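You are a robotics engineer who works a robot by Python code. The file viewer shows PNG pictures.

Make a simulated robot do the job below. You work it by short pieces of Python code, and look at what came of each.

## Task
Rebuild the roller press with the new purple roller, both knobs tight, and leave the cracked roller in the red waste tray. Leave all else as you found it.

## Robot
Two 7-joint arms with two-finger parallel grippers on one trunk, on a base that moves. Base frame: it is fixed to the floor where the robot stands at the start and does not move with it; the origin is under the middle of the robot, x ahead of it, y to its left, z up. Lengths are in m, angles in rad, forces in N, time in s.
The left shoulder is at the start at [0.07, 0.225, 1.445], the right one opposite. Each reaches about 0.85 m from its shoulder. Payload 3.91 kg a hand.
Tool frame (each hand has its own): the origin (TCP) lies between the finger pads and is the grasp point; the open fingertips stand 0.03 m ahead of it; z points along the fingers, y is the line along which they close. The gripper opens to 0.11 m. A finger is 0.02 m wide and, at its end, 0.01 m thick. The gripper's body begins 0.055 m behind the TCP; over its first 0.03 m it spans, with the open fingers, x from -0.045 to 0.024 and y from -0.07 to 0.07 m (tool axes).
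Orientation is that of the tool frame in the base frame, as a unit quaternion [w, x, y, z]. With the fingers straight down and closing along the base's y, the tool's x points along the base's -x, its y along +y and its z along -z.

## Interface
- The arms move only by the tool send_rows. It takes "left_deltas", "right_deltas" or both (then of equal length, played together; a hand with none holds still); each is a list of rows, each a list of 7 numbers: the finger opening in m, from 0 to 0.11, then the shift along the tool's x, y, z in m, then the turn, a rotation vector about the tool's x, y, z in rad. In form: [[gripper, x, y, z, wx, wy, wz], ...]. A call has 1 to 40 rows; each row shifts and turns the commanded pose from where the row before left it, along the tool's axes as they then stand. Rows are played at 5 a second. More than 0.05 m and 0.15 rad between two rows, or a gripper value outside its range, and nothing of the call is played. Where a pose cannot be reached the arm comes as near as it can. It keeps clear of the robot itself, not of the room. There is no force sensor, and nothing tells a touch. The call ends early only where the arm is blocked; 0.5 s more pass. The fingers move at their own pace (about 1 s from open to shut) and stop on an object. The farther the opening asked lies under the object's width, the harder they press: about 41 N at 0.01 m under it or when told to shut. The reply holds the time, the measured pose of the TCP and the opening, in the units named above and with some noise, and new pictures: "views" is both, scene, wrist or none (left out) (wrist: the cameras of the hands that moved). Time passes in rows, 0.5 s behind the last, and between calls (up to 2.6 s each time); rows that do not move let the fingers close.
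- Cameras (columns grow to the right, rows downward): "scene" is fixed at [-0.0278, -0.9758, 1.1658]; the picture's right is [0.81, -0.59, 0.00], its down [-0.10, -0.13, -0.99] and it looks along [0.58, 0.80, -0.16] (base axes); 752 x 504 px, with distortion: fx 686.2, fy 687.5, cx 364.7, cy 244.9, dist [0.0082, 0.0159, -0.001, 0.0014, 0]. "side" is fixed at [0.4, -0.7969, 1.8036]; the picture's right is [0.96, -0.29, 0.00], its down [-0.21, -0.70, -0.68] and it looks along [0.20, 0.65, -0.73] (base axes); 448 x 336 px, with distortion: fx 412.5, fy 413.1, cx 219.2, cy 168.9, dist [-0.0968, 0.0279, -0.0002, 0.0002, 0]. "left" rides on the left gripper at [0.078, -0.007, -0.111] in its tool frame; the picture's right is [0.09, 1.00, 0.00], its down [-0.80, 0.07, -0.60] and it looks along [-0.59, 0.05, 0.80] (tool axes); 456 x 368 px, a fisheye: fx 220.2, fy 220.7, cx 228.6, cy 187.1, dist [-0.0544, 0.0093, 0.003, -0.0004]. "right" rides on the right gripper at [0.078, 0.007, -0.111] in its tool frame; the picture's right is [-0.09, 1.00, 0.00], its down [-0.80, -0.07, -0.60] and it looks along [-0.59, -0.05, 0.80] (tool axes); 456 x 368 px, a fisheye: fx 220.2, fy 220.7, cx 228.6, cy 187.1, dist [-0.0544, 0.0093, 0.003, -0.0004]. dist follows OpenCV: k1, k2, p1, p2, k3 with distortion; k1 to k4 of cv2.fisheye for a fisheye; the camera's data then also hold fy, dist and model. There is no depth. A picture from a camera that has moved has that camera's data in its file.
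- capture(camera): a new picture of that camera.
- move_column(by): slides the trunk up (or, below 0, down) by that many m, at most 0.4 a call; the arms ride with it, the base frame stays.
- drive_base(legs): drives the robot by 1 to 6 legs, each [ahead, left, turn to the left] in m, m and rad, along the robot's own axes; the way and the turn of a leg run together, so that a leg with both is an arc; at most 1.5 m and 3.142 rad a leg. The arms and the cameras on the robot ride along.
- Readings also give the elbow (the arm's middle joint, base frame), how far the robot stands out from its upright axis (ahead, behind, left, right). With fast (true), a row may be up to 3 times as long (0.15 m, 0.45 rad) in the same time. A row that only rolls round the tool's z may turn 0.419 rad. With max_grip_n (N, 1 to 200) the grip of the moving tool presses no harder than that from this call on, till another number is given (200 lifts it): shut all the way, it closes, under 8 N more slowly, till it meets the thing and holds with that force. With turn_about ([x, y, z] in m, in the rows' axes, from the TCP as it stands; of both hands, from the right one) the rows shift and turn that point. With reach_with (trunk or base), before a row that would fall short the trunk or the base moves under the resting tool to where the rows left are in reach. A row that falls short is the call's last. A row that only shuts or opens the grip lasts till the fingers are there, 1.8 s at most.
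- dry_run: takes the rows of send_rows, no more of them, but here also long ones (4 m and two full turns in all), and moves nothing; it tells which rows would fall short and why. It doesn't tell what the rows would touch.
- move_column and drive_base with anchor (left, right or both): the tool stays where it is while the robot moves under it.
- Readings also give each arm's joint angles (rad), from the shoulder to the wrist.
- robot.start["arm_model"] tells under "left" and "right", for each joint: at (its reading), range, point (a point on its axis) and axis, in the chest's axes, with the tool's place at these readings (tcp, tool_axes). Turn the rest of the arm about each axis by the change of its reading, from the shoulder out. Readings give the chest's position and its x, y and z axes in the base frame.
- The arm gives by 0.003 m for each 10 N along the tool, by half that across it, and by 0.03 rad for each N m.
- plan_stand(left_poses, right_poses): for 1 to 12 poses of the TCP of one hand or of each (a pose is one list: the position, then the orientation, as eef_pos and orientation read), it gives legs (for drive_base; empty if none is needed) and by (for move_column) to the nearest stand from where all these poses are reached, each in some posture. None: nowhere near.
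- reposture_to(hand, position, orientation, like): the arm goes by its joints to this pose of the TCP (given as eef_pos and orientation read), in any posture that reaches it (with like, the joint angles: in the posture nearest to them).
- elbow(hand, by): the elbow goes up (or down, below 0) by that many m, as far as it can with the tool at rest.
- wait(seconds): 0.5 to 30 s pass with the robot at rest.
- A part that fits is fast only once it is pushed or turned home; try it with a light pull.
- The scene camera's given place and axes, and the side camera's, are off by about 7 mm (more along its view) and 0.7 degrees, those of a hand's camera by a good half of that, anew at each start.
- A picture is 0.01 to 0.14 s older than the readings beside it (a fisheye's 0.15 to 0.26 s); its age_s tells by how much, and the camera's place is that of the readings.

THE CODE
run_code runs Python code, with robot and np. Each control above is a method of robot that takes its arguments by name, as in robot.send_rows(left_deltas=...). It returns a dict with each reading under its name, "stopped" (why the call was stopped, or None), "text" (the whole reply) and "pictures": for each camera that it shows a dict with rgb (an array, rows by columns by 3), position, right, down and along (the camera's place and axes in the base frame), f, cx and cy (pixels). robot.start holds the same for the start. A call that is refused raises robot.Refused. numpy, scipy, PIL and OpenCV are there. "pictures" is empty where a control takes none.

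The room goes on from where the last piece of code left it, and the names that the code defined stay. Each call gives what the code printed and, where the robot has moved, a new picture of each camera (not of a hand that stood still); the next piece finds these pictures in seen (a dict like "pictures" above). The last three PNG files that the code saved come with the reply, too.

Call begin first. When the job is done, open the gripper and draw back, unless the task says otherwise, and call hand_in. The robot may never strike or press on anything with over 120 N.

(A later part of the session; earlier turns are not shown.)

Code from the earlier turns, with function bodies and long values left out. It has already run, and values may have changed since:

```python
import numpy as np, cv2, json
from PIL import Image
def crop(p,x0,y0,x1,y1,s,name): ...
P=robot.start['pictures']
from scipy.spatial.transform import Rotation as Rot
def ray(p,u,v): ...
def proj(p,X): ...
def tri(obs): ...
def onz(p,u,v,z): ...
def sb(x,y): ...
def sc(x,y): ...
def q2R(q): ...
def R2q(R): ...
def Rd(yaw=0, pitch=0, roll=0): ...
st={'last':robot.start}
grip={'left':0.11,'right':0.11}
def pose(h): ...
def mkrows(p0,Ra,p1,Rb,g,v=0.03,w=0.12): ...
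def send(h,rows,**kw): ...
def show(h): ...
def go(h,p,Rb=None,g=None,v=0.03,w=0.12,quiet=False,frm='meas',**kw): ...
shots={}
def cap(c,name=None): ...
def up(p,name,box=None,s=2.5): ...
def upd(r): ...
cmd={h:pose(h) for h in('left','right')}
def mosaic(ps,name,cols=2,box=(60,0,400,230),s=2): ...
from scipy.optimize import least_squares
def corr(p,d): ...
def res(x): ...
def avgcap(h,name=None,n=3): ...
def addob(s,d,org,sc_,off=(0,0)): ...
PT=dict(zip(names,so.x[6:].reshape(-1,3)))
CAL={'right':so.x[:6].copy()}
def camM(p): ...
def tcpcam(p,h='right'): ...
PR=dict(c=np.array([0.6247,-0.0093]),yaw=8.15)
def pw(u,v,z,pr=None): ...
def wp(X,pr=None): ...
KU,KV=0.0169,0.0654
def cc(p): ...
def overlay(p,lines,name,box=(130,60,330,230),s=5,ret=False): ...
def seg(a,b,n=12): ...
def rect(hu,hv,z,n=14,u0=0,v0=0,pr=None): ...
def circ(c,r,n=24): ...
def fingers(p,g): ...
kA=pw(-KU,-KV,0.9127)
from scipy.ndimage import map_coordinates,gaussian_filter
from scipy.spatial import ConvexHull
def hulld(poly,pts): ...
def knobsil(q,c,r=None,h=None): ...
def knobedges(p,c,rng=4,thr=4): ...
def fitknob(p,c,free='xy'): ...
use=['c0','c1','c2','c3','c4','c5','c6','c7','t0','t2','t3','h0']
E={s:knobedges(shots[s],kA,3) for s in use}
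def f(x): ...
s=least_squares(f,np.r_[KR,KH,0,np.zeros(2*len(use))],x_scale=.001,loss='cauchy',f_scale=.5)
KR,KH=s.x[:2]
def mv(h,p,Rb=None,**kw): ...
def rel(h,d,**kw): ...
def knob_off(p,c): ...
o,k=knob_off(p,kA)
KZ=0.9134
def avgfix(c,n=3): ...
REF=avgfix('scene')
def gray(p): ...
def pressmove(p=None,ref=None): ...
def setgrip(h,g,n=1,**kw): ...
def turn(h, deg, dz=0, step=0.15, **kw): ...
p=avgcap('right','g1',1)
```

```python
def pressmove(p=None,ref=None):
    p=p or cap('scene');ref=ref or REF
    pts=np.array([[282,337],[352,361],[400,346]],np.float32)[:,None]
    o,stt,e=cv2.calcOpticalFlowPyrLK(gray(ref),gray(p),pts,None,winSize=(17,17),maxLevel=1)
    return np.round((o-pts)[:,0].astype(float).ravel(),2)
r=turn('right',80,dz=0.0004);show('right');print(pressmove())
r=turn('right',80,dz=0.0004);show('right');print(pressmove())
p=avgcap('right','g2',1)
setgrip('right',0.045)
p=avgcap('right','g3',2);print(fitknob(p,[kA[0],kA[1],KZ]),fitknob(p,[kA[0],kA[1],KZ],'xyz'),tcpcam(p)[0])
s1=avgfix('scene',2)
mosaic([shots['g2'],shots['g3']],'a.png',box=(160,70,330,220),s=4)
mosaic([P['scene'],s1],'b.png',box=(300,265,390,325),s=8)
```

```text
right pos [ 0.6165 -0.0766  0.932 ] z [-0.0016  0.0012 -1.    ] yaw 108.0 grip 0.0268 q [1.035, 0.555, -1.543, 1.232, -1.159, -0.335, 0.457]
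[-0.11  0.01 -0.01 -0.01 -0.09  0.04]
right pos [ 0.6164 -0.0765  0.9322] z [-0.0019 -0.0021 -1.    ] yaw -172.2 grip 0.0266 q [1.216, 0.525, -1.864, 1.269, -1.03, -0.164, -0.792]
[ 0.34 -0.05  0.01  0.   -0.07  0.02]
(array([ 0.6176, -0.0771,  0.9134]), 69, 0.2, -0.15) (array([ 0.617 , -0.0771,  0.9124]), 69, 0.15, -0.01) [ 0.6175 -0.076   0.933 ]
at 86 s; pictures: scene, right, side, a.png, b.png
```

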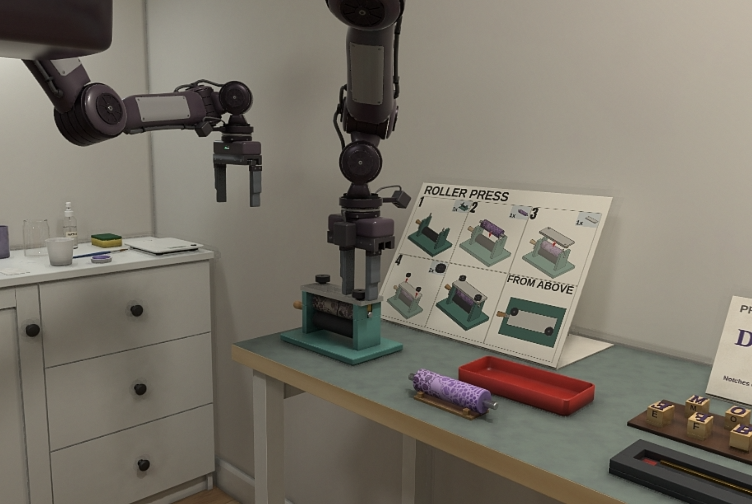

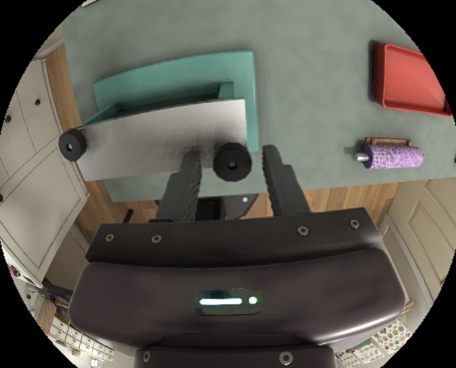

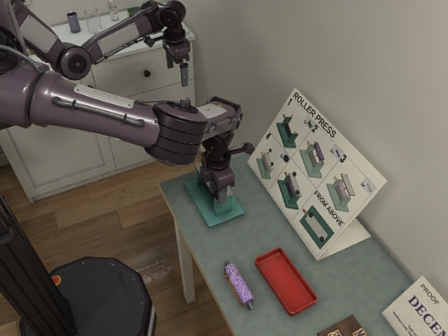

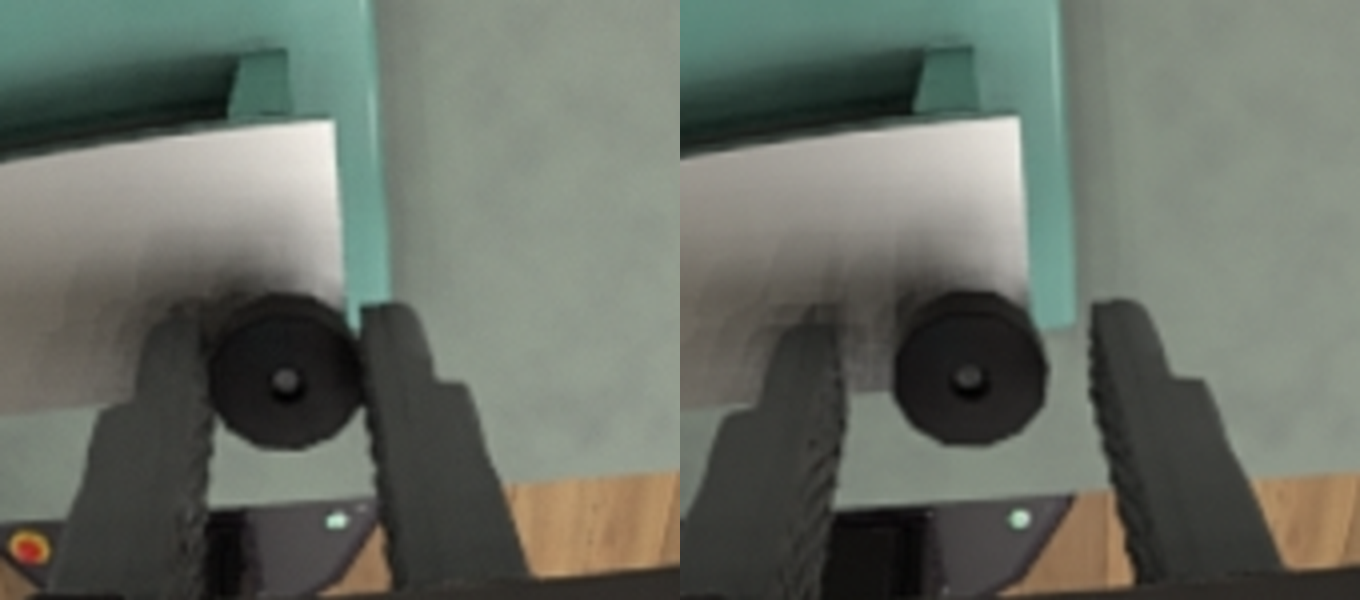

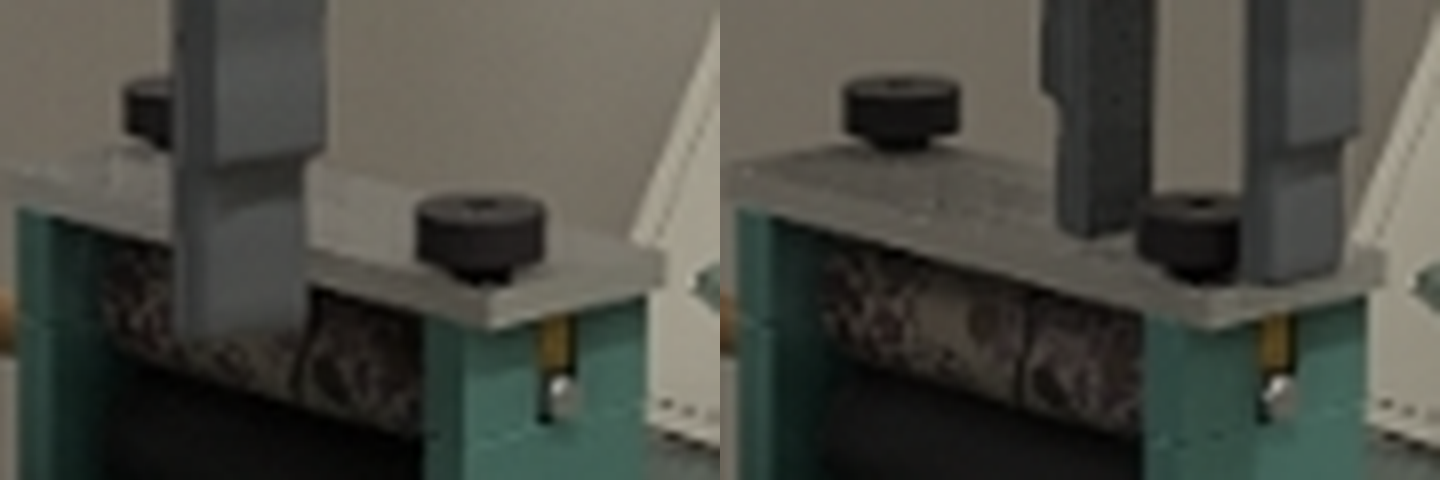

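```python
def topedge(p,x0,x1,y0,y1):
    G=p['rgb'].astype(float).mean(2)[y0:y1,x0:x1].mean(1)
    hi=G[:2].mean();i=np.argmax(G<hi*0.6);lo=G[i+1:i+3].mean()
    return y0+float(np.sum(np.clip((G[:i+2]-lo)/(hi-lo),0,1)))
def hA(p): return (topedge(P['scene'],357,363,283,298)-topedge(p,357,363,283,298))*1.64
print(P['scene']['rgb'].mean(2)[283:298,357:363].mean(1).round(),s1['rgb'].mean(2)[283:298,357:363].mean(1).round(),hA(s1))
TURNS={'A':0.5}
for i in range(4):
    turn('right',-180,step=0.3)
    setgrip('right',0.0)
    turn('right',180,dz=0.0005,step=0.2);TURNS['A']+=.5
    w=st['last']['right_grip_width']
    setgrip('right',0.045)
    s1=avgfix('scene',2);p=avgcap('right','g3',1)
    print(TURNS,w,'rise',round(hA(s1),2),pressmove(s1),pose('right')[0],st['last']['right_joint angles'],knob_off(p,[kA[0],kA[1],KZ+hA(s1)/1000])[0]*1000)
mosaic([P['scene'],s1],'b.png',box=(300,265,390,325),s=8)
```

```text
[107. 107. 106. 106. 108. 106.  77.  44.  65.  60.  29.  27.  28.  28.
  30.] [102. 101. 102. 101. 104.  94.  55.  31.  56.  40.  17.  19.  20.  20.
  20.] 0.438832614278474
{'A': 1.0} 0.0262 rise 1.06 [ 0.34 -0.05 -0.03 -0.01 -0.09  0.04] [ 0.6162 -0.0768  0.9323] [1.21, 0.531, -1.855, 1.269, -1.026, -0.159, -0.806] [ 0.7504 -1.6967]
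{'A': 1.5} 0.0266 rise 1.43 [ 0.35 -0.07 -0.   -0.   -0.09  0.03] [ 0.6164 -0.0772  0.9347] [1.222, 0.529, -1.868, 1.276, -1.03, -0.159, -0.787] [ 0.7429 -0.424 ]
{'A': 2.0} 0.0261 rise 1.86 [ 0.32 -0.07 -0.06 -0.01 -0.11  0.05] [ 0.6146 -0.0753  0.9325] [1.218, 0.531, -1.859, 1.281, -1.037, -0.166, -0.792] [ 1.3119 -1.5995]
{'A': 2.5} 0.0263 rise 2.41 [ 0.32 -0.06 -0.06 -0.02 -0.11  0.05] [ 0.6166 -0.0758  0.9326] [1.206, 0.531, -1.843, 1.271, -1.04, -0.173, -0.806] [ 0.3022 -1.7333]
at 123 s; pictures: scene, side, b.png
```

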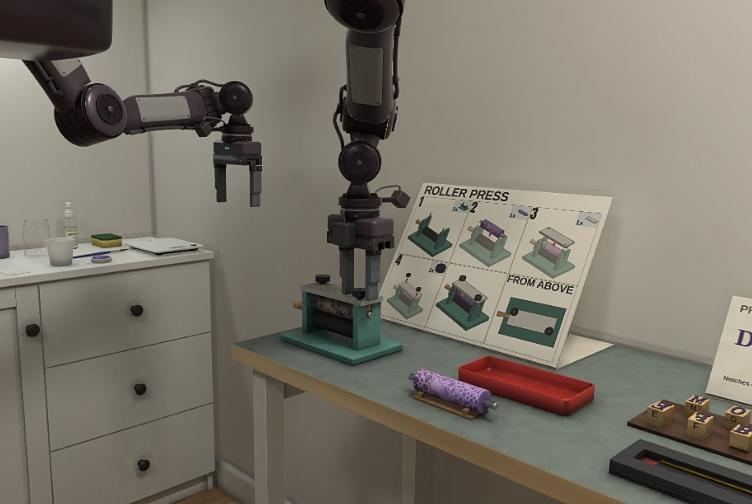

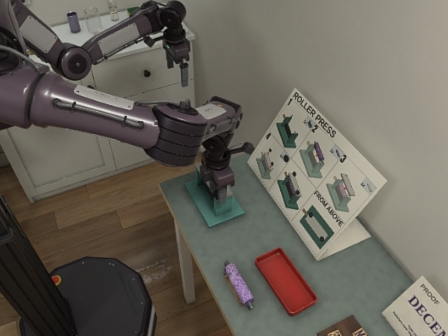

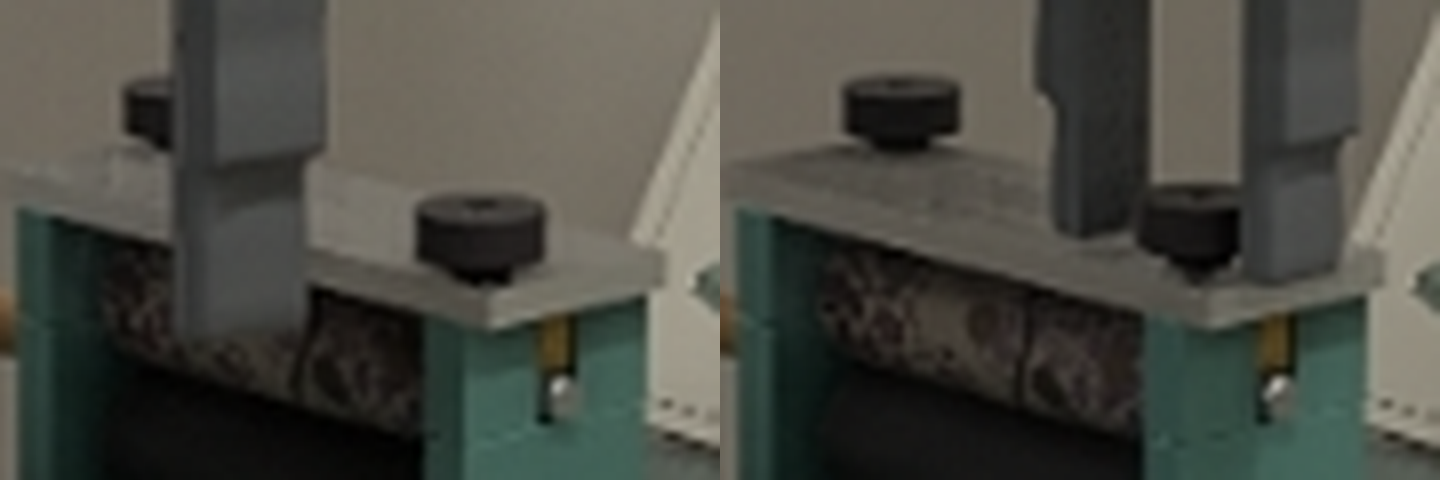

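```python
def topedge(p,x0,x1,y0,y1):
    G=p['rgb'].astype(float).mean(2)[y0:y1,x0:x1].mean(1)
    hi=G[:2].mean();i=np.argmax(G<hi*0.6);lo=hi*0.30
    return y0+float(np.sum(np.clip((G[:i+1]-lo)/(hi-lo),0,1)))
def hA(p): return (topedge(P['scene'],357,363,276,298)-topedge(p,357,363,276,298))*1.64
def now(h):
    p=avgcap(h,None,1);t,Rr=tcpcam(p,h);t2,R2=pose(h)
    return p,(t+t2)/2,Rot.concatenate([Rr,R2]).mean()
def center(kc,ztcp,yaw,tol=0.0006,it=3,h='right'):
    for i in range(it):
        p,t,Rr=now(h);o,k=knob_off(p,kc)
        if k[1]<35 or k[2]>0.5 or np.linalg.norm(o)>0.006: print('bad fit',k,o);return None
        d=np.r_[o,ztcp-t[2]];da=(Rd(yaw)*Rr.inv()).as_rotvec()
        cmd[h]=(t,Rr)
        if np.linalg.norm(o)<tol and abs(d[2])<0.0012 and np.linalg.norm(da[:2])<0.008: break
        # keep the knob (0.025 ahead of the TCP) centred when levelling
        sw=np.cross(da,Rr.apply([0,0,0.025]))
        mv(h,t+d-sw,Rd(yaw),v=0.004,quiet=True)
    return np.round(d*1000,1)
def unscrew(nm,kxy,hf,n,y0=8):
    for i in range(n):
        z=TURNS[nm]*0.001
        turn('right',y0-YAW[0],step=0.3);YAW[0]=y0
        d=center([kxy[0],kxy[1],KZ+z],0.932+z,y0)
        if d is None: return 'bad'
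        setgrip('right',0.0)
        turn('right',180,dz=0.0005,step=0.2);TURNS[nm]+=.5;YAW[0]+=180
        w=st['last']['right_grip_width'];h0=hf(cap('scene'))
        turn('right',0,dz=0.002);s1=avgfix('scene',2);h1=hf(s1)
        print(TURNS[nm],d,w,'rise %.2f pulled %.2f'%(h0,h1),pressmove(s1),pose('right')[0])
        if h1-h0>0.9: return 'free?'
        turn('right',0,dz=-0.002)
        setgrip('right',0.045)
YAW=[188]
print(hA(s1))
print(unscrew('A',kA,hA,6))
s1=avgfix('scene',2);p=avgcap('right','g3',1)
mosaic([P['scene'],s1],'b.png',box=(300,265,390,325),s=8);up(p,'a.png',(160,90,310,220),5)
```

```text
2.4857899485694883
3.0 [-1.2  0.3  0.4] 0.0265 rise 3.18 pulled 3.14 [ 0.32 -0.05 -0.1  -0.02 -0.14  0.06] [ 0.6165 -0.077   0.9346]
3.5 [0.2 0.  0.3] 0.0263 rise 3.95 pulled 3.88 [ 0.31 -0.06 -0.13 -0.03 -0.13  0.05] [ 0.6176 -0.0764  0.9359]
4.0 [ 0.5 -0.3 -0.2] 0.0261 rise 4.09 pulled 4.66 [ 0.27 -0.07 -0.15 -0.04 -0.14  0.06] [ 0.6172 -0.0772  0.9383]
4.5 [0.4 0.  0.3] 0.0262 rise 4.22 pulled 4.50 [ 0.28 -0.06 -0.17 -0.03 -0.13  0.05] [ 0.6169 -0.0765  0.9367]
5.0 [ 0.3 -0.3 -1.1] 0.0262 rise 4.28 pulled 5.30 [ 0.21 -0.06 -0.16 -0.03 -0.17  0.07] [ 0.6169 -0.0759  0.9377]
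free?
at 180 s; pictures: scene, right, side, b.png, a.png
```

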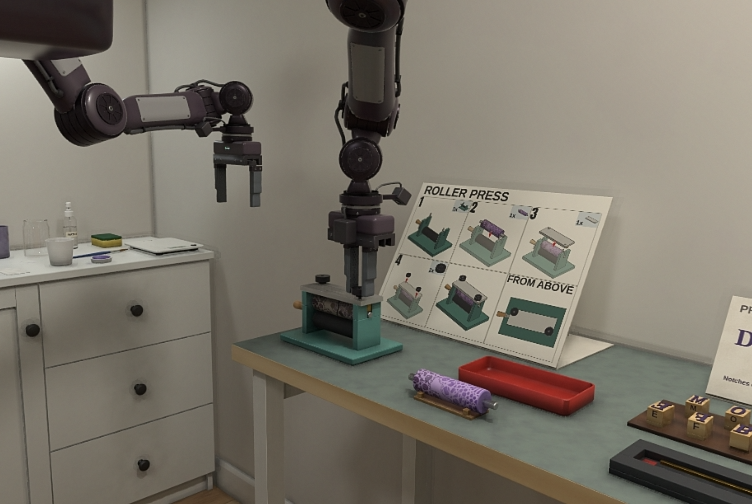

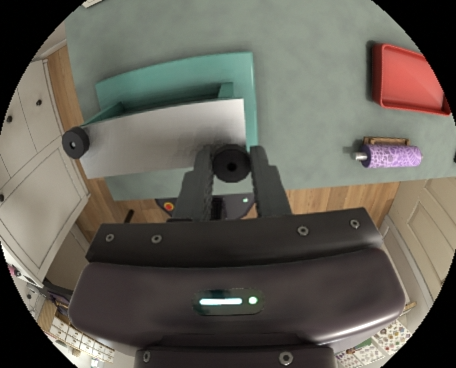

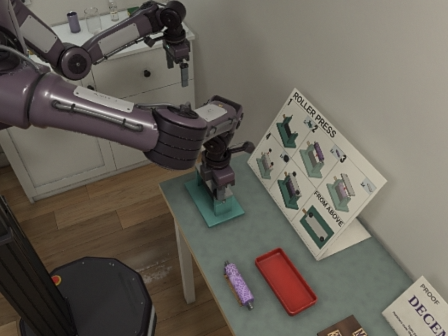

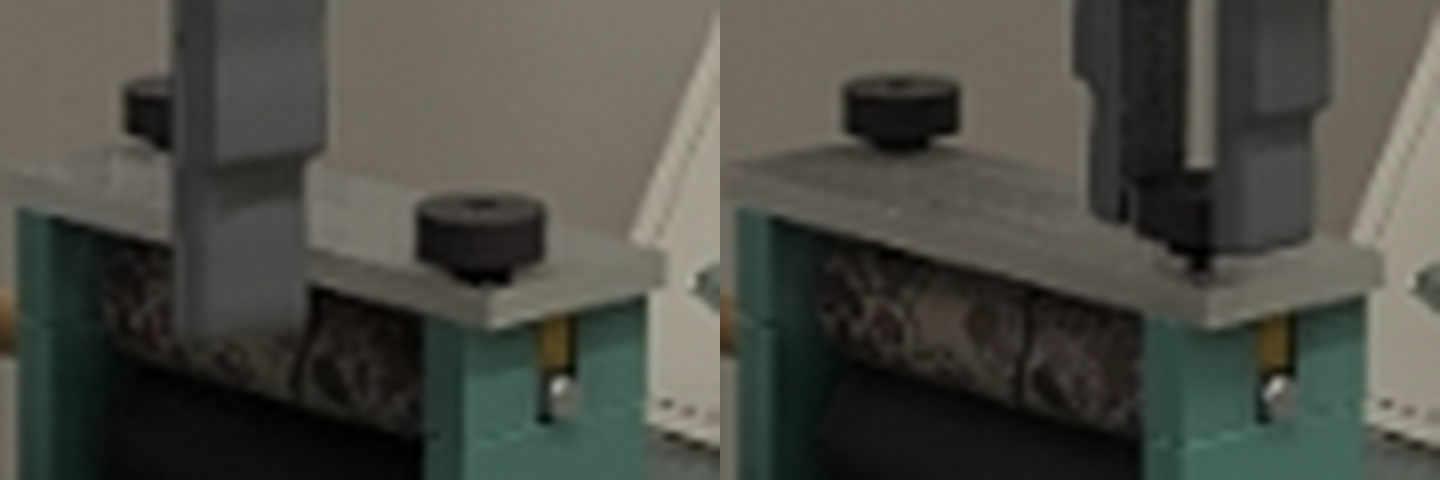

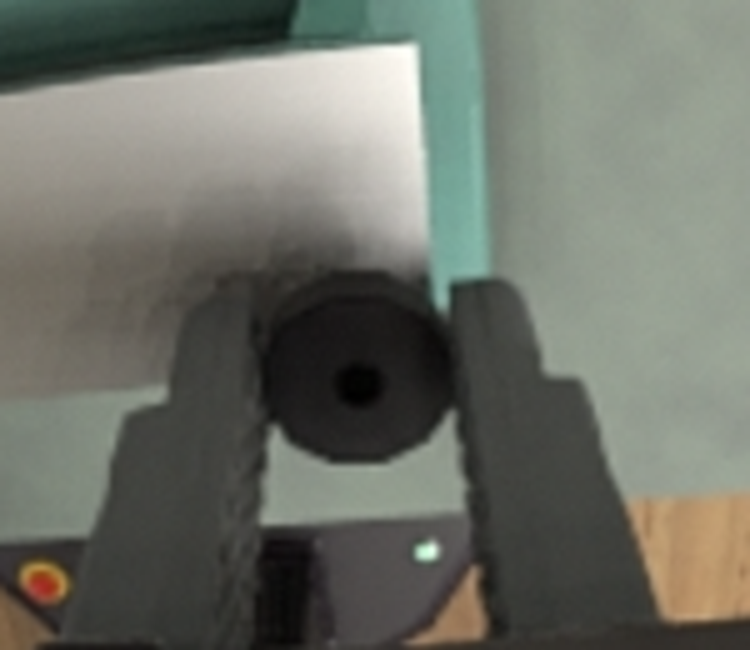

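```python
turn('right',0,dz=0.002);show('right')
s2=avgfix('scene',2);p2=avgcap('right','g4',1);print(pressmove(s2))
mosaic([s1,s2],'b.png',box=(330,270,390,325),s=12);mosaic([p,p2],'a.png',box=(160,90,310,220),s=5)
print(s1['rgb'].mean(2)[280:303,355:364].round());print(s2['rgb'].mean(2)[280:303,355:364].round())
```

```text
right pos [ 0.6155 -0.0786  0.9388] z [ 0.0013  0.0101 -0.9999] yaw -172.2 grip 0.0262 q [1.197, 0.555, -1.808, 1.297, -1.054, -0.19, -0.812]
[ 0.22 -0.06 -0.19 -0.03 -0.13  0.05]
[[ 30.  32.  29.  69. 108. 106.  86.  51.  46.]
 [ 31.  30.  29.  74. 108. 107.  87.  50.  45.]
 [ 31.  27.  29.  75. 108. 106.  87.  50.  46.]
 [ 30.  29.  25.  74. 109. 108.  86.  51.  48.]
 [ 24.  21.  18.  74. 112. 109.  88.  51.  50.]
 [ 25.  23.  24.  80. 108. 106.  86.  52.  51.]
 [ 20.  20.  22.  33.  37.  39.  43.  48.  52.]
 [ 17.  19.  22.  18.  17.  20.  39.  53.  51.]
 [ 20.  22.  27.  24.  21.  29.  41.  51.  51.]
 [ 24.  24.  27.  29.  32.  32.  40.  49.  51.]
 [ 24.  23.  24.  22.  21.  15.  31.  49.  52.]
 [ 25.  23.  23.  22.  18.  12.  31.  50.  52.]
 [ 24.  24.  23.  23.  18.  13.  31.  50.  52.]
 [ 24.  24.  23.  22.  19.  15.  32.  50.  52.]
 [ 21.  22.  25.  23.  21.  17.  33.  50.  52.]
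 [ 52.  13.  12.  16.  17.  12.  29.  49.  50.]
 [ 80.  30.  12.   6.   1.   1.  17.  38.  45.]
 [ 78.  81.  77.  46.  10.  10.  49.  87.  93.]
 [ 71.  75.  73.  43.  12.  13.  51.  86.  85.]
 [ 73.  68.  61.  48.  42.  51.  52.  73.  74.]
 [ 82.  83.  73.  69.  50.  54.  61.  70.  73.]
 [ 80.  80.  78.  81.  80.  78.  89.  98. 101.]
 [ 76.  76.  78.  78.  77.  84. 102. 100.  98.]]
[[ 30.  27.  27.  82. 107. 108.  79.  46.  47.]
 [ 31.  31.  27.  84. 108. 107.  80.  46.  49.]
 [ 29.  28.  23.  84. 107. 109.  79.  45.  51.]
 [ 22.  21.  20.  84. 111. 110.  81.  47.  51.]
 [ 25.  23.  23.  74.  93.  93.  72.  48.  53.]
 [ 21.  24.  26.  37.  42.  43.  47.  49.  53.]
 [ 21.  24.  27.  16.  15.  18.  33.  49.  51.]
 [ 21.  24.  30.  36.  32.  34.  45.  50.  52.]
 [ 23.  23.  26.  30.  29.  29.  42.  50.  52.]
 [ 27.  26.  25.  23.  18.  15.  34.  49.  52.]
 [ 25.  26.  25.  22.  18.  13.  34.  50.  52.]
 [ 27.  26.  25.  23.  18.  15.  35.  49.  52.]
 [ 25.  26.  25.  22.  19.  15.  35.  48.  52.]
 [ 27.  22.  25.  24.  21.  18.  38.  48.  52.]
 [ 49.  12.  11.  12.  11.  11.  31.  45.  48.]
 [ 78.  47.  31.  10.   6.   5.  25.  53.  71.]
 [ 84.  86.  84.  41.  24.  26.  61.  99. 101.]
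 [ 76.  79.  83.  43.  22.  22.  61.  96.  93.]
 [ 73.  71.  72.  41.  18.  19.  52.  86.  85.]
 [ 80.  74.  66.  56.  55.  55.  49.  74.  78.]
 [ 81.  86.  76.  74.  61.  62.  66.  72.  77.]
 [ 78.  78.  78.  82.  79.  78.  87.  98. 100.]
 [ 76.  76.  77.  79.  78.  83. 102.  99.  99.]]
at 181 s; pictures: scene, side, b.png, a.png
```

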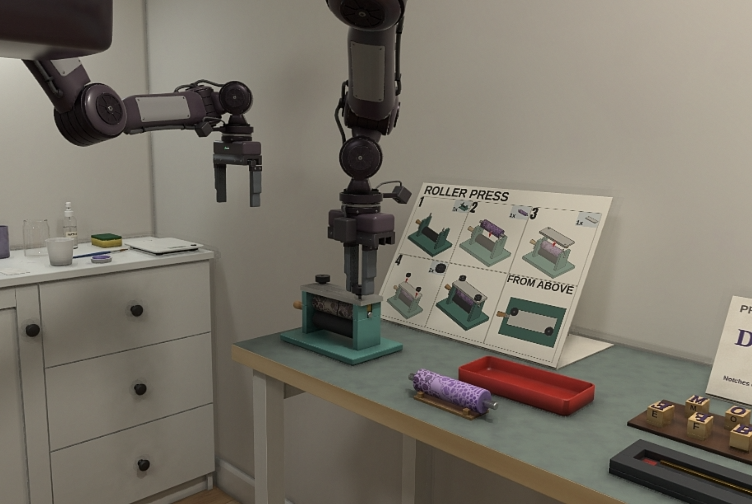

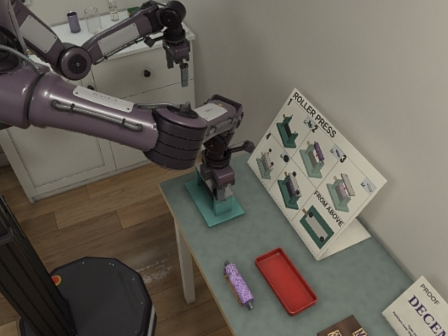

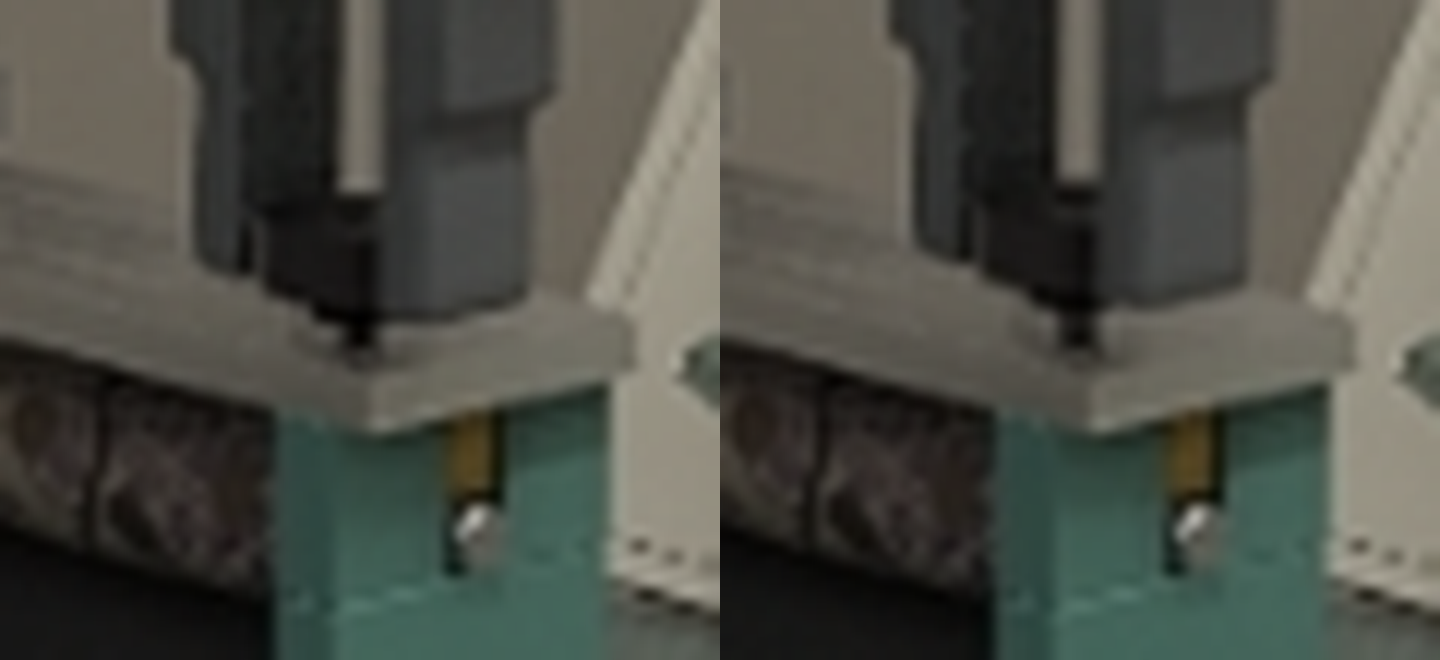

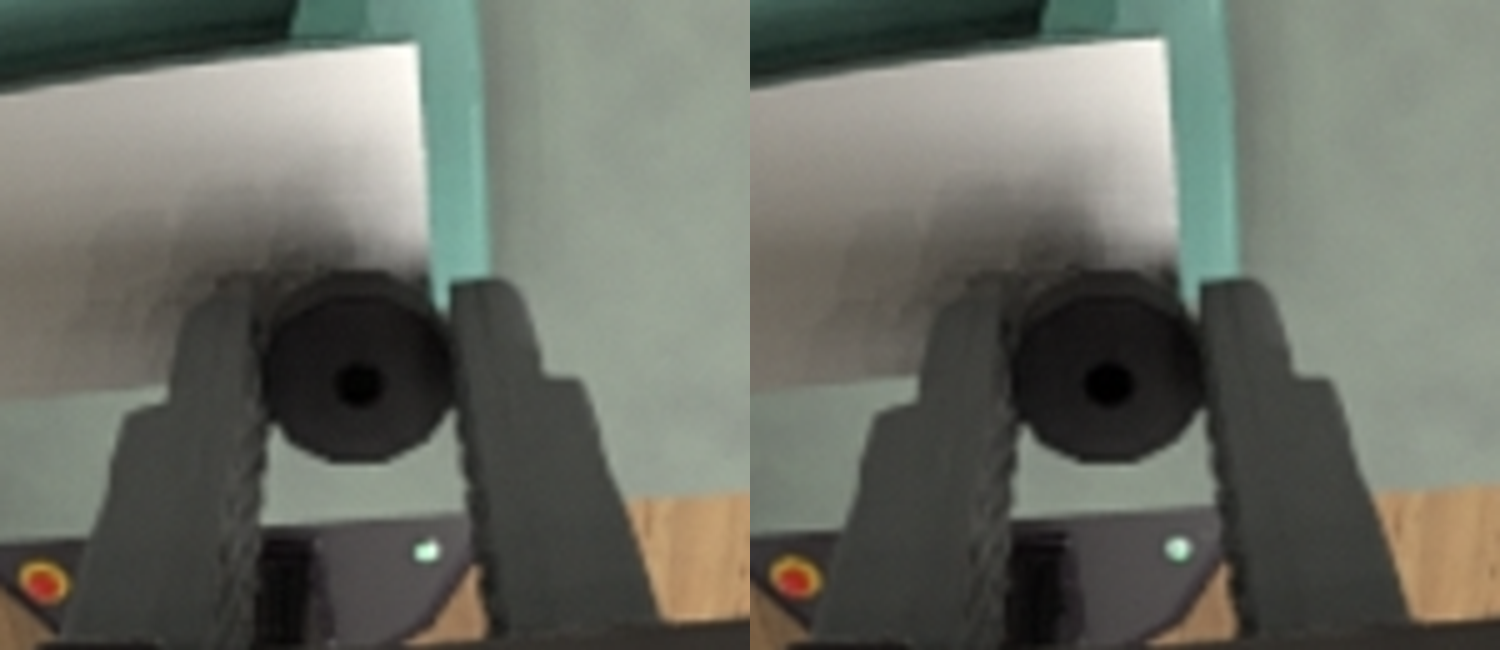

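```python
for i in range(3):
    turn('right',0,dz=0.003);print(pose('right')[0],pressmove())
s2=avgfix('scene',2)
if pose('right')[0][2]>0.9455:
    cmd['right']=pose('right');rel('right',[0,0,0.02],v=0.008)
s3=avgfix('scene',2);p2=avgcap('right','g5',2)
mosaic([s2,s3],'b.png',box=(330,255,390,325),s=12);up(p2,'a.png',(160,90,310,220),5)
t,Rr=tcpcam(p2);k=fitknob(p2,t+Rr.apply([0,0,0.019]),'xyz');print(k,Rr.inv().apply(k[0]-t))
```

```text
[ 0.6167 -0.0776  0.9434] [ 0.25 -0.07 -0.17 -0.03 -0.14  0.05]
[ 0.6162 -0.0782  0.9456] [ 0.23 -0.05 -0.18 -0.02 -0.17  0.05]
[ 0.6176 -0.0764  0.9492] [ 0.24 -0.06 -0.17 -0.02 -0.16  0.05]
right pos [ 0.6159 -0.0776  0.969 ] z [-0.0005  0.008  -1.    ] yaw -172.2 grip 0.0262 q [1.264, 0.592, -1.812, 1.381, -1.105, -0.173, -0.763]
  err mm [-1.6 -1.   0. ] deg [0. 0. 0.]
(array([ 0.6156, -0.0772,  0.9497]), 69, 0.24, 0.01) [-0.0012  0.0004  0.0202]
at 186 s; pictures: scene, right, side, b.png, a.png
```

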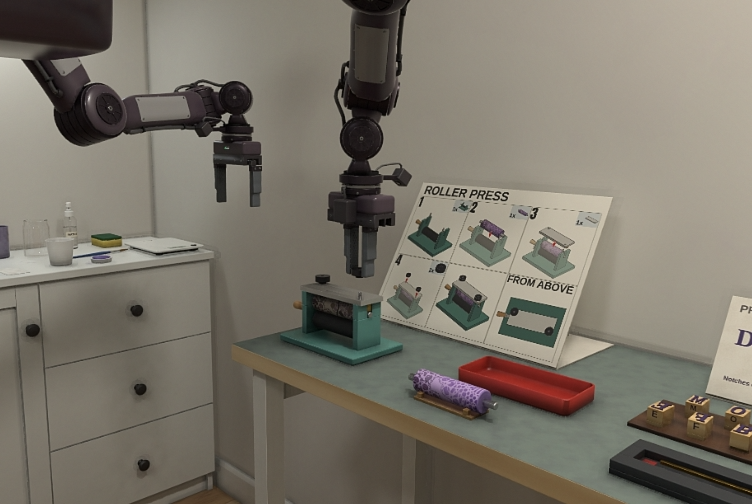

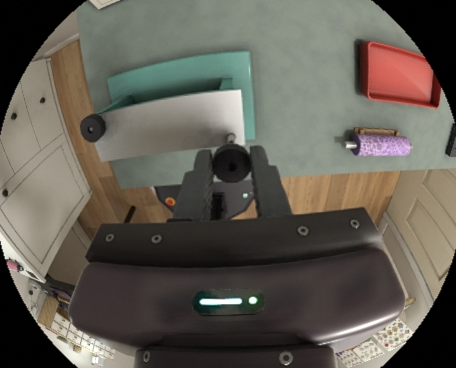

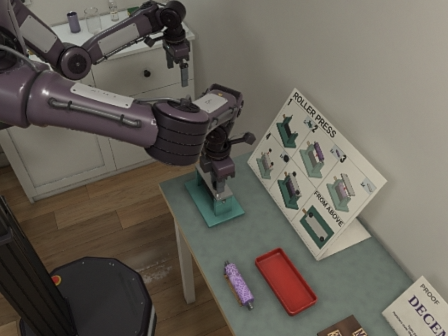

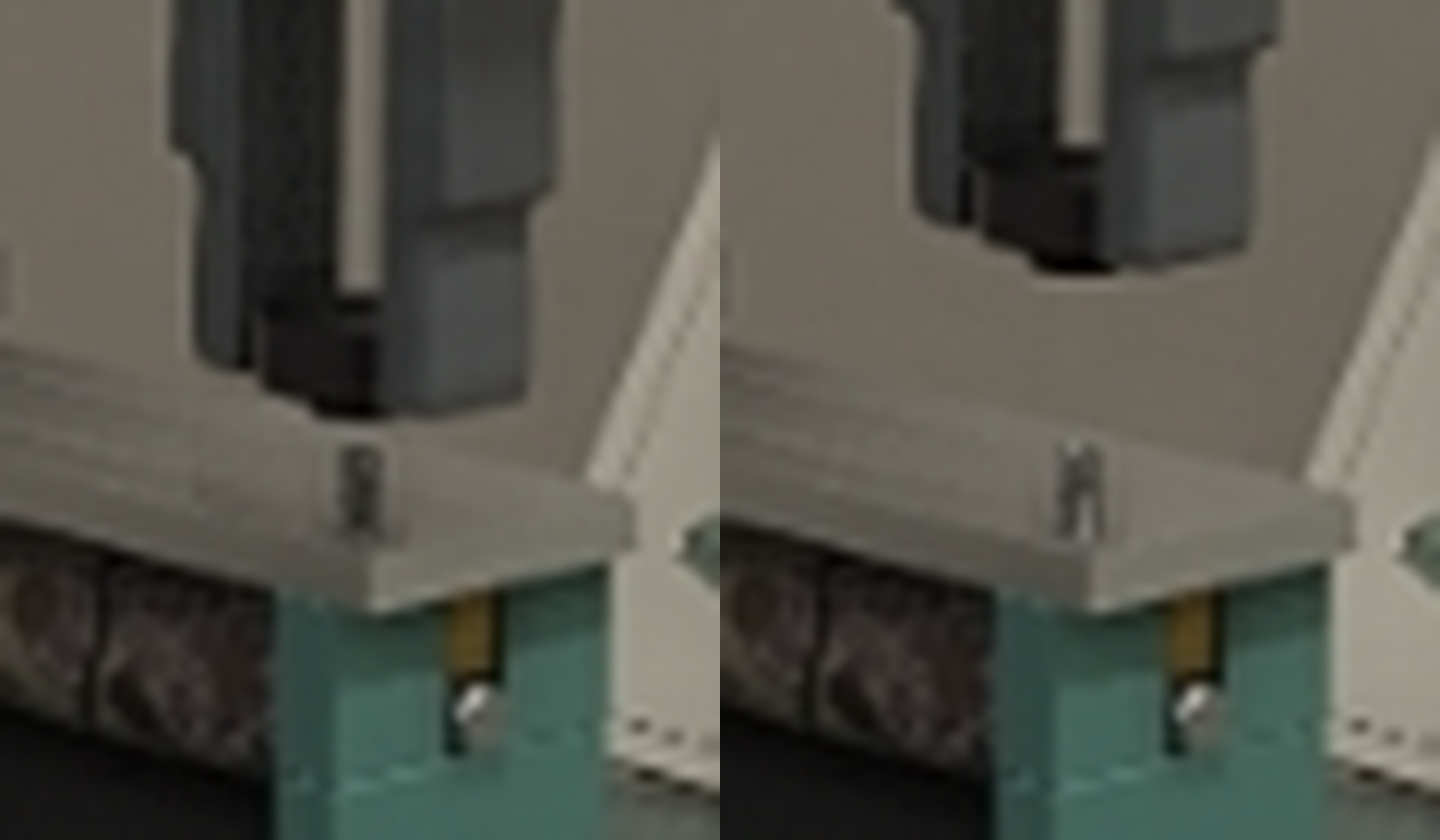

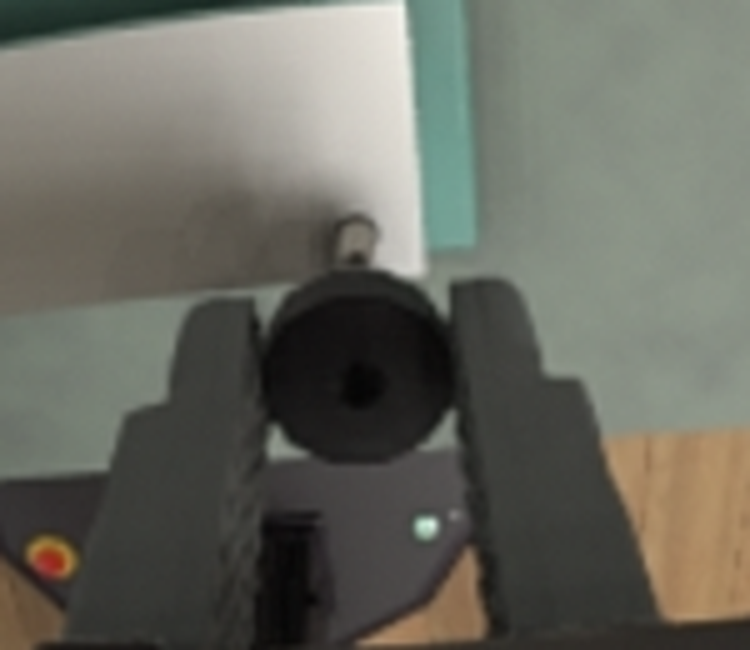

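```python
def zon(p,u,v,xy):
    o,d=ray(cc(p),u,v);t=((np.array(xy)-o[:2])@d[:2])/(d[:2]@d[:2]);return o[2]+t*d[2]
print(zon(shots['t1'],150+98/5-.5,30+449/5-.5,PT['B4'][:2]),zon(shots['t1'],150+638/5-.5,30+412/5-.5,PT['B1'][:2]))
print('table corner',tri([(cc(shots['c1']),60+(1270-680)/2-.5,77/2-.5),(cc(shots['c3']),60+(804-680)/2-.5,(503-460)/2-.5),(cc(shots['c4']),60+585/2-.5,224/2-.5),(cc(shots['c6']),60+326/2-.5,(885-460)/2-.5)]))
spotA=pw(-0.03,-0.155,0);spotB=pw(0.04,-0.155,0)
mv('right',[spotA[0],spotA[1],0.969],Rd(98.15),v=0.02)
mv('right',[spotA[0],spotA[1],0.86],Rd(98.15),v=0.02)
p=avgcap('right','pa',1);up(p,'a.png')
```

```text
0.8037901189915371 0.8045153572842951
table corner (array([0.4771, 0.111 , 0.7998]), [0.0012, 0.0006, 0.0013, 0.001])
right pos [ 0.6154 -0.1678  0.9691] z [-0.0026 -0.003  -1.    ] yaw 98.3 grip 0.0262 q [1.084, 0.827, -1.541, 1.428, -1.187, -0.276, 0.565]
  err mm [-1.5766 -0.8125  0.1   ] deg [-0.1732  0.1502  0.1252]
right pos [ 0.6159 -0.1686  0.8608] z [ 0.0002 -0.0028 -1.    ] yaw 98.4 grip 0.0262 q [0.929, 0.641, -1.604, 1.068, -0.946, -0.244, 0.38]
  err mm [-1.0766 -1.6125  0.8   ] deg [-0.1617 -0.0115  0.2869]
at 191 s; pictures: scene, right, side, a.png
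```

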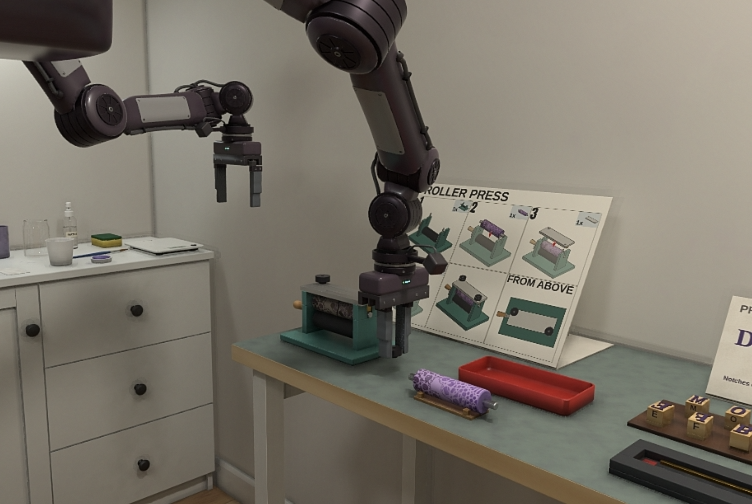

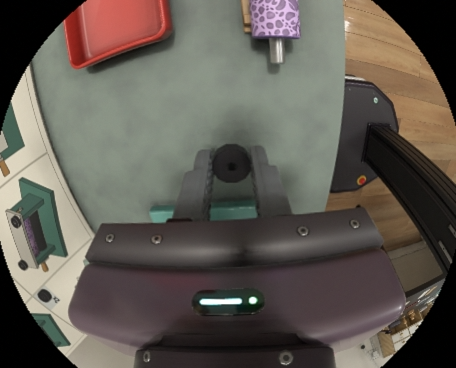

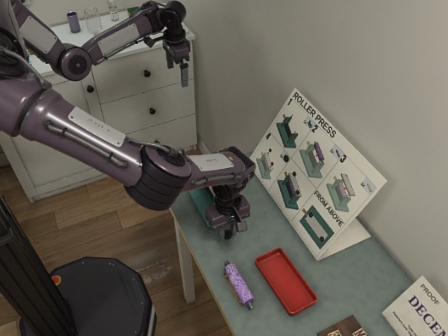

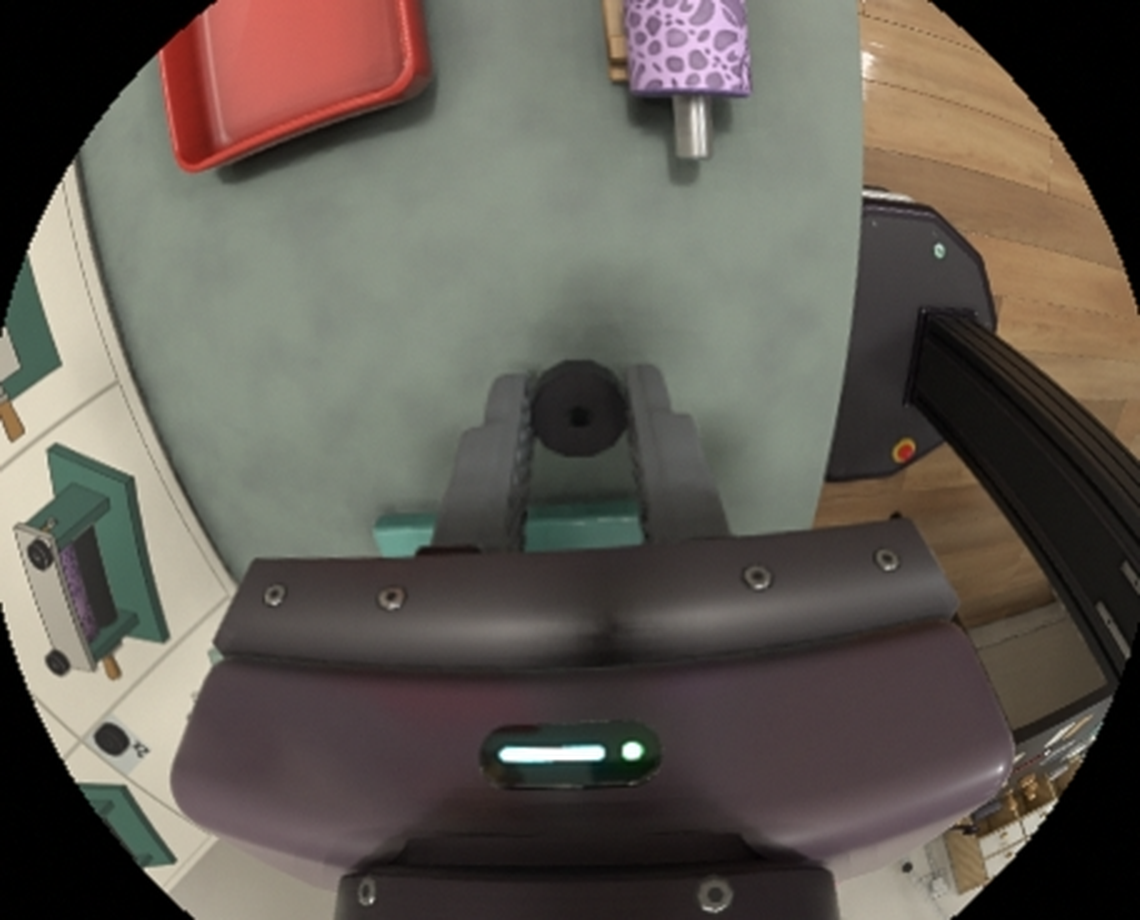

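```python
def flow(a,b,uv,win=25):
    pts=np.array([uv],np.float32)[:,None]
    o,stt,e=cv2.calcOpticalFlowPyrLK(gray(a),gray(b),pts,None,winSize=(win,win),maxLevel=2)
    return (o-pts)[0,0].astype(float)
def mmpx(X): return 1000*((np.array(X)-P['scene']['position'])@P['scene']['along'])/687.5
def touchdown(h,step=0.002,n=6,thr=0.4):
    a=cap('scene');out=[]
    for i in range(n):
        X=pose(h)[0]+[0,0,0.07];uv=proj(a,X)[0]
        turn(h,0,dz=-step);upd(robot.wait(seconds=.5));b=cap('scene');f=flow(a,b,uv,31)*mmpx(X);a=b
        print('  sank %.2f side %.2f'%(f[1],f[0]),pose(h)[0]);out.append(f[1])
        if f[1]<thr*step*1000: return True
    return False
rel('right',[0,0,-0.019],v=0.006)
print(touchdown('right'))
```

```text
right pos [ 0.6156 -0.1685  0.8399] z [-0.0011 -0.0043 -1.    ] yaw 98.4 grip 0.0262 q [0.901, 0.597, -1.614, 0.988, -0.906, -0.225, 0.347]
  err mm [-1.3766 -1.5125 -1.1   ] deg [-0.2483  0.0636  0.2869]
  sank 2.34 side 0.03 [ 0.6151 -0.168   0.8378]
  sank 2.20 side -0.75 [ 0.615  -0.1668  0.8368]
  sank 2.40 side 0.27 [ 0.6149 -0.1687  0.8345]
  sank 0.80 side 0.49 [ 0.6146 -0.1681  0.834 ]
True
at 196 s; pictures: scene, right, side
```

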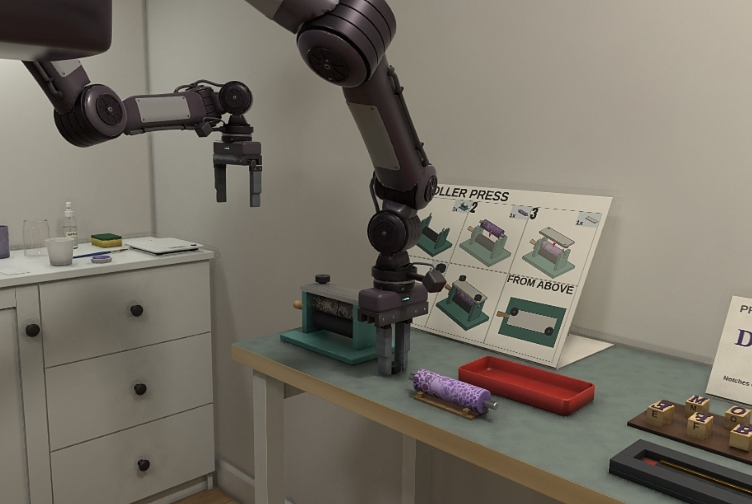

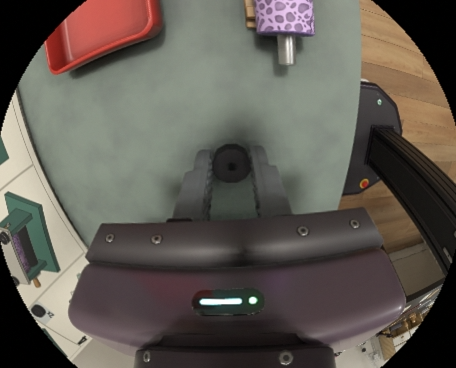

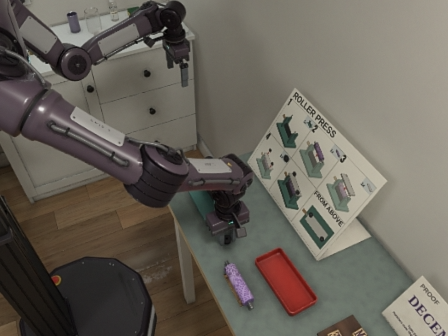

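```python
ZT=0.800
turn('right',0,dz=0.0007)
setgrip('right',0.045)
p=avgcap('right','relA',1);t,Rr=tcpcam(p);KA_T=fitknob(p,[t[0],t[1],ZT+0.0147]);print(KA_T,t)
cmd['right']=pose('right')
rel('right',[0,0,0.03],v=0.01,quiet=True)
mv('right',[t[0],t[1],0.975],Rd(98.15),v=0.025)
kB=pw(KU,KV,KZ)
mv('right',[kB[0],kB[1],0.975],Rd(8.15),v=0.025)
mv('right',[kB[0],kB[1],0.95],Rd(8.15),v=0.01)
YAW=[8]
print(center(kB,0.95,8))
p=avgcap('right','hB',1);up(p,'a.png',(100,50,330,220),4)
print(robot.dry_run(right_deltas=[[0.045,0,0,0.018,0,0,0]]+[[0.045,0,0,0,0,0,-0.2]]*17)['text'])
```

```text
(array([ 0.6167, -0.1668,  0.8147]), 72, 0.17, -0.09) [ 0.6168 -0.1673  0.8335]
right pos [ 0.618  -0.1659  0.9743] z [ 0.0002 -0.0028 -1.    ] yaw 97.9 grip 0.0449 q [1.072, 0.826, -1.508, 1.424, -1.206, -0.286, 0.565]
  err mm [ 1.1515  1.4215 -0.7   ] deg [-0.1616 -0.0115 -0.2847]
right pos [0.6335 0.0585 0.9753] z [ 0.0001 -0.002  -1.    ] yaw 8.0 grip 0.0449 q [1.025, 0.159, -1.269, 0.902, -1.358, -0.539, 2.201]
  err mm [1.3421 0.6647 0.3   ] deg [-0.1143 -0.0081 -0.1257]
right pos [0.6339 0.0582 0.9495] z [-0.0019 -0.0021 -1.    ] yaw 8.0 grip 0.0449 q [0.998, 0.133, -1.29, 0.827, -1.285, -0.532, 2.135]
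  err mm [ 1.7421  0.3647 -0.5   ] deg [-0.1224  0.1061 -0.1257]
[-0.4  0.7  0.6]
every row is in reach
at 209 s; pictures: scene, right, side, a.png
```

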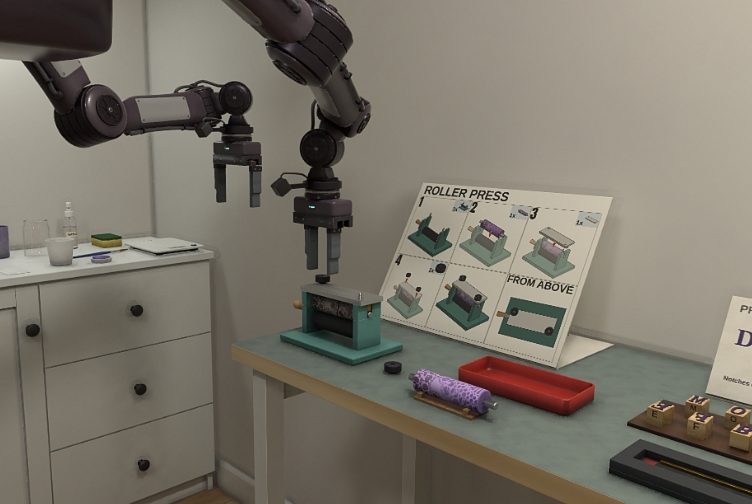

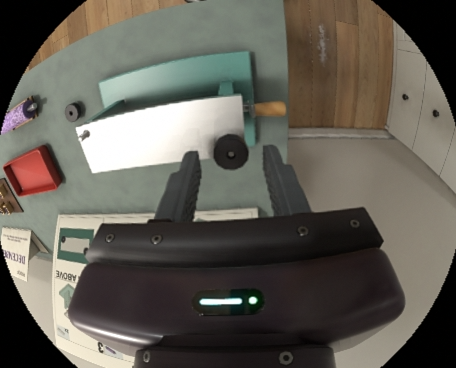

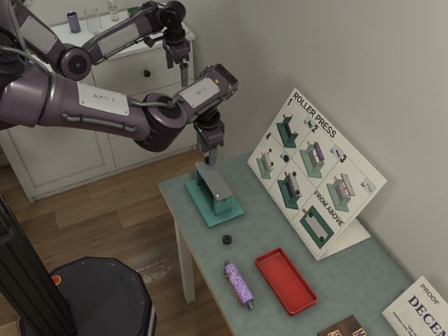

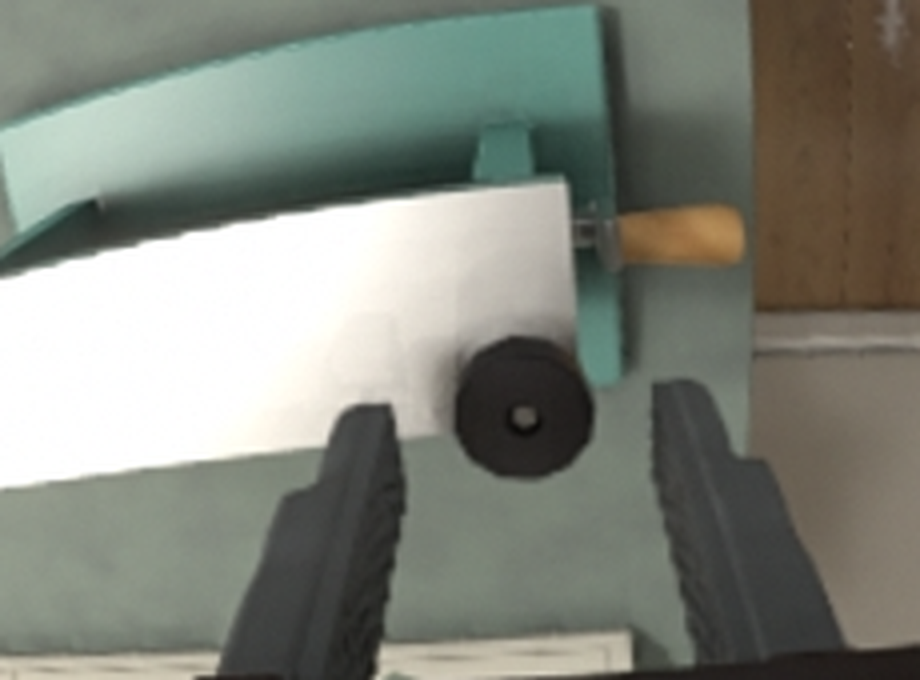

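```python
def yawof(Rr):
    y=Rr.apply([0,1,0]);return np.degrees(np.arctan2(-y[0],y[1]))
rel('right',[0,0,-0.018],v=0.006,quiet=True)
print(center(kB,0.932,8))
setgrip('right',0.0);show('right')
p0,t,R1=now('right');y0=yawof(R1);tot=0;ims=[p0]
for d in [1,1,1,1,1,2,3,5,5]:
    turn('right',d);tot+=d;p,t,R1=now('right');ims.append(p)
    print(tot,'lag %.2f'%(tot-(yawof(R1)-y0)),st['last']['right_grip_width'],pressmove())
mosaic([ims[0],ims[3],ims[6],ims[-1]],'a.png',box=(190,125,270,200),s=7)
```

```text
[-0.1  0.1 -0.4]
right pos [0.6306 0.0573 0.9329] z [-0.004  -0.0003 -1.    ] yaw 8.0 grip 0.0265 q [0.977, 0.113, -1.302, 0.782, -1.236, -0.527, 2.094]
1 lag 0.47 0.0265 [18.74  6.49 -0.26 -0.05 -0.19  0.08]
2 lag 0.43 0.0265 [18.87  6.53 -0.23 -0.05 -0.17  0.06]
3 lag 0.55 0.0265 [19.01  6.58 -0.25 -0.05 -0.18  0.06]
4 lag 0.27 0.0265 [18.77  6.5  -0.25 -0.06 -0.18  0.08]
5 lag 0.28 0.0265 [18.95  6.55 -0.22 -0.05 -0.17  0.07]
7 lag 0.35 0.0265 [19.13  6.6  -0.25 -0.05 -0.16  0.06]
10 lag 0.38 0.0265 [18.99  6.56 -0.23 -0.05 -0.15  0.08]
15 lag 0.18 0.0265 [18.66  6.45 -0.21 -0.05 -0.18  0.07]
20 lag 0.19 0.0265 [18.74  6.48 -0.2  -0.06 -0.16  0.06]
at 224 s; pictures: scene, right, side, a.png
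```

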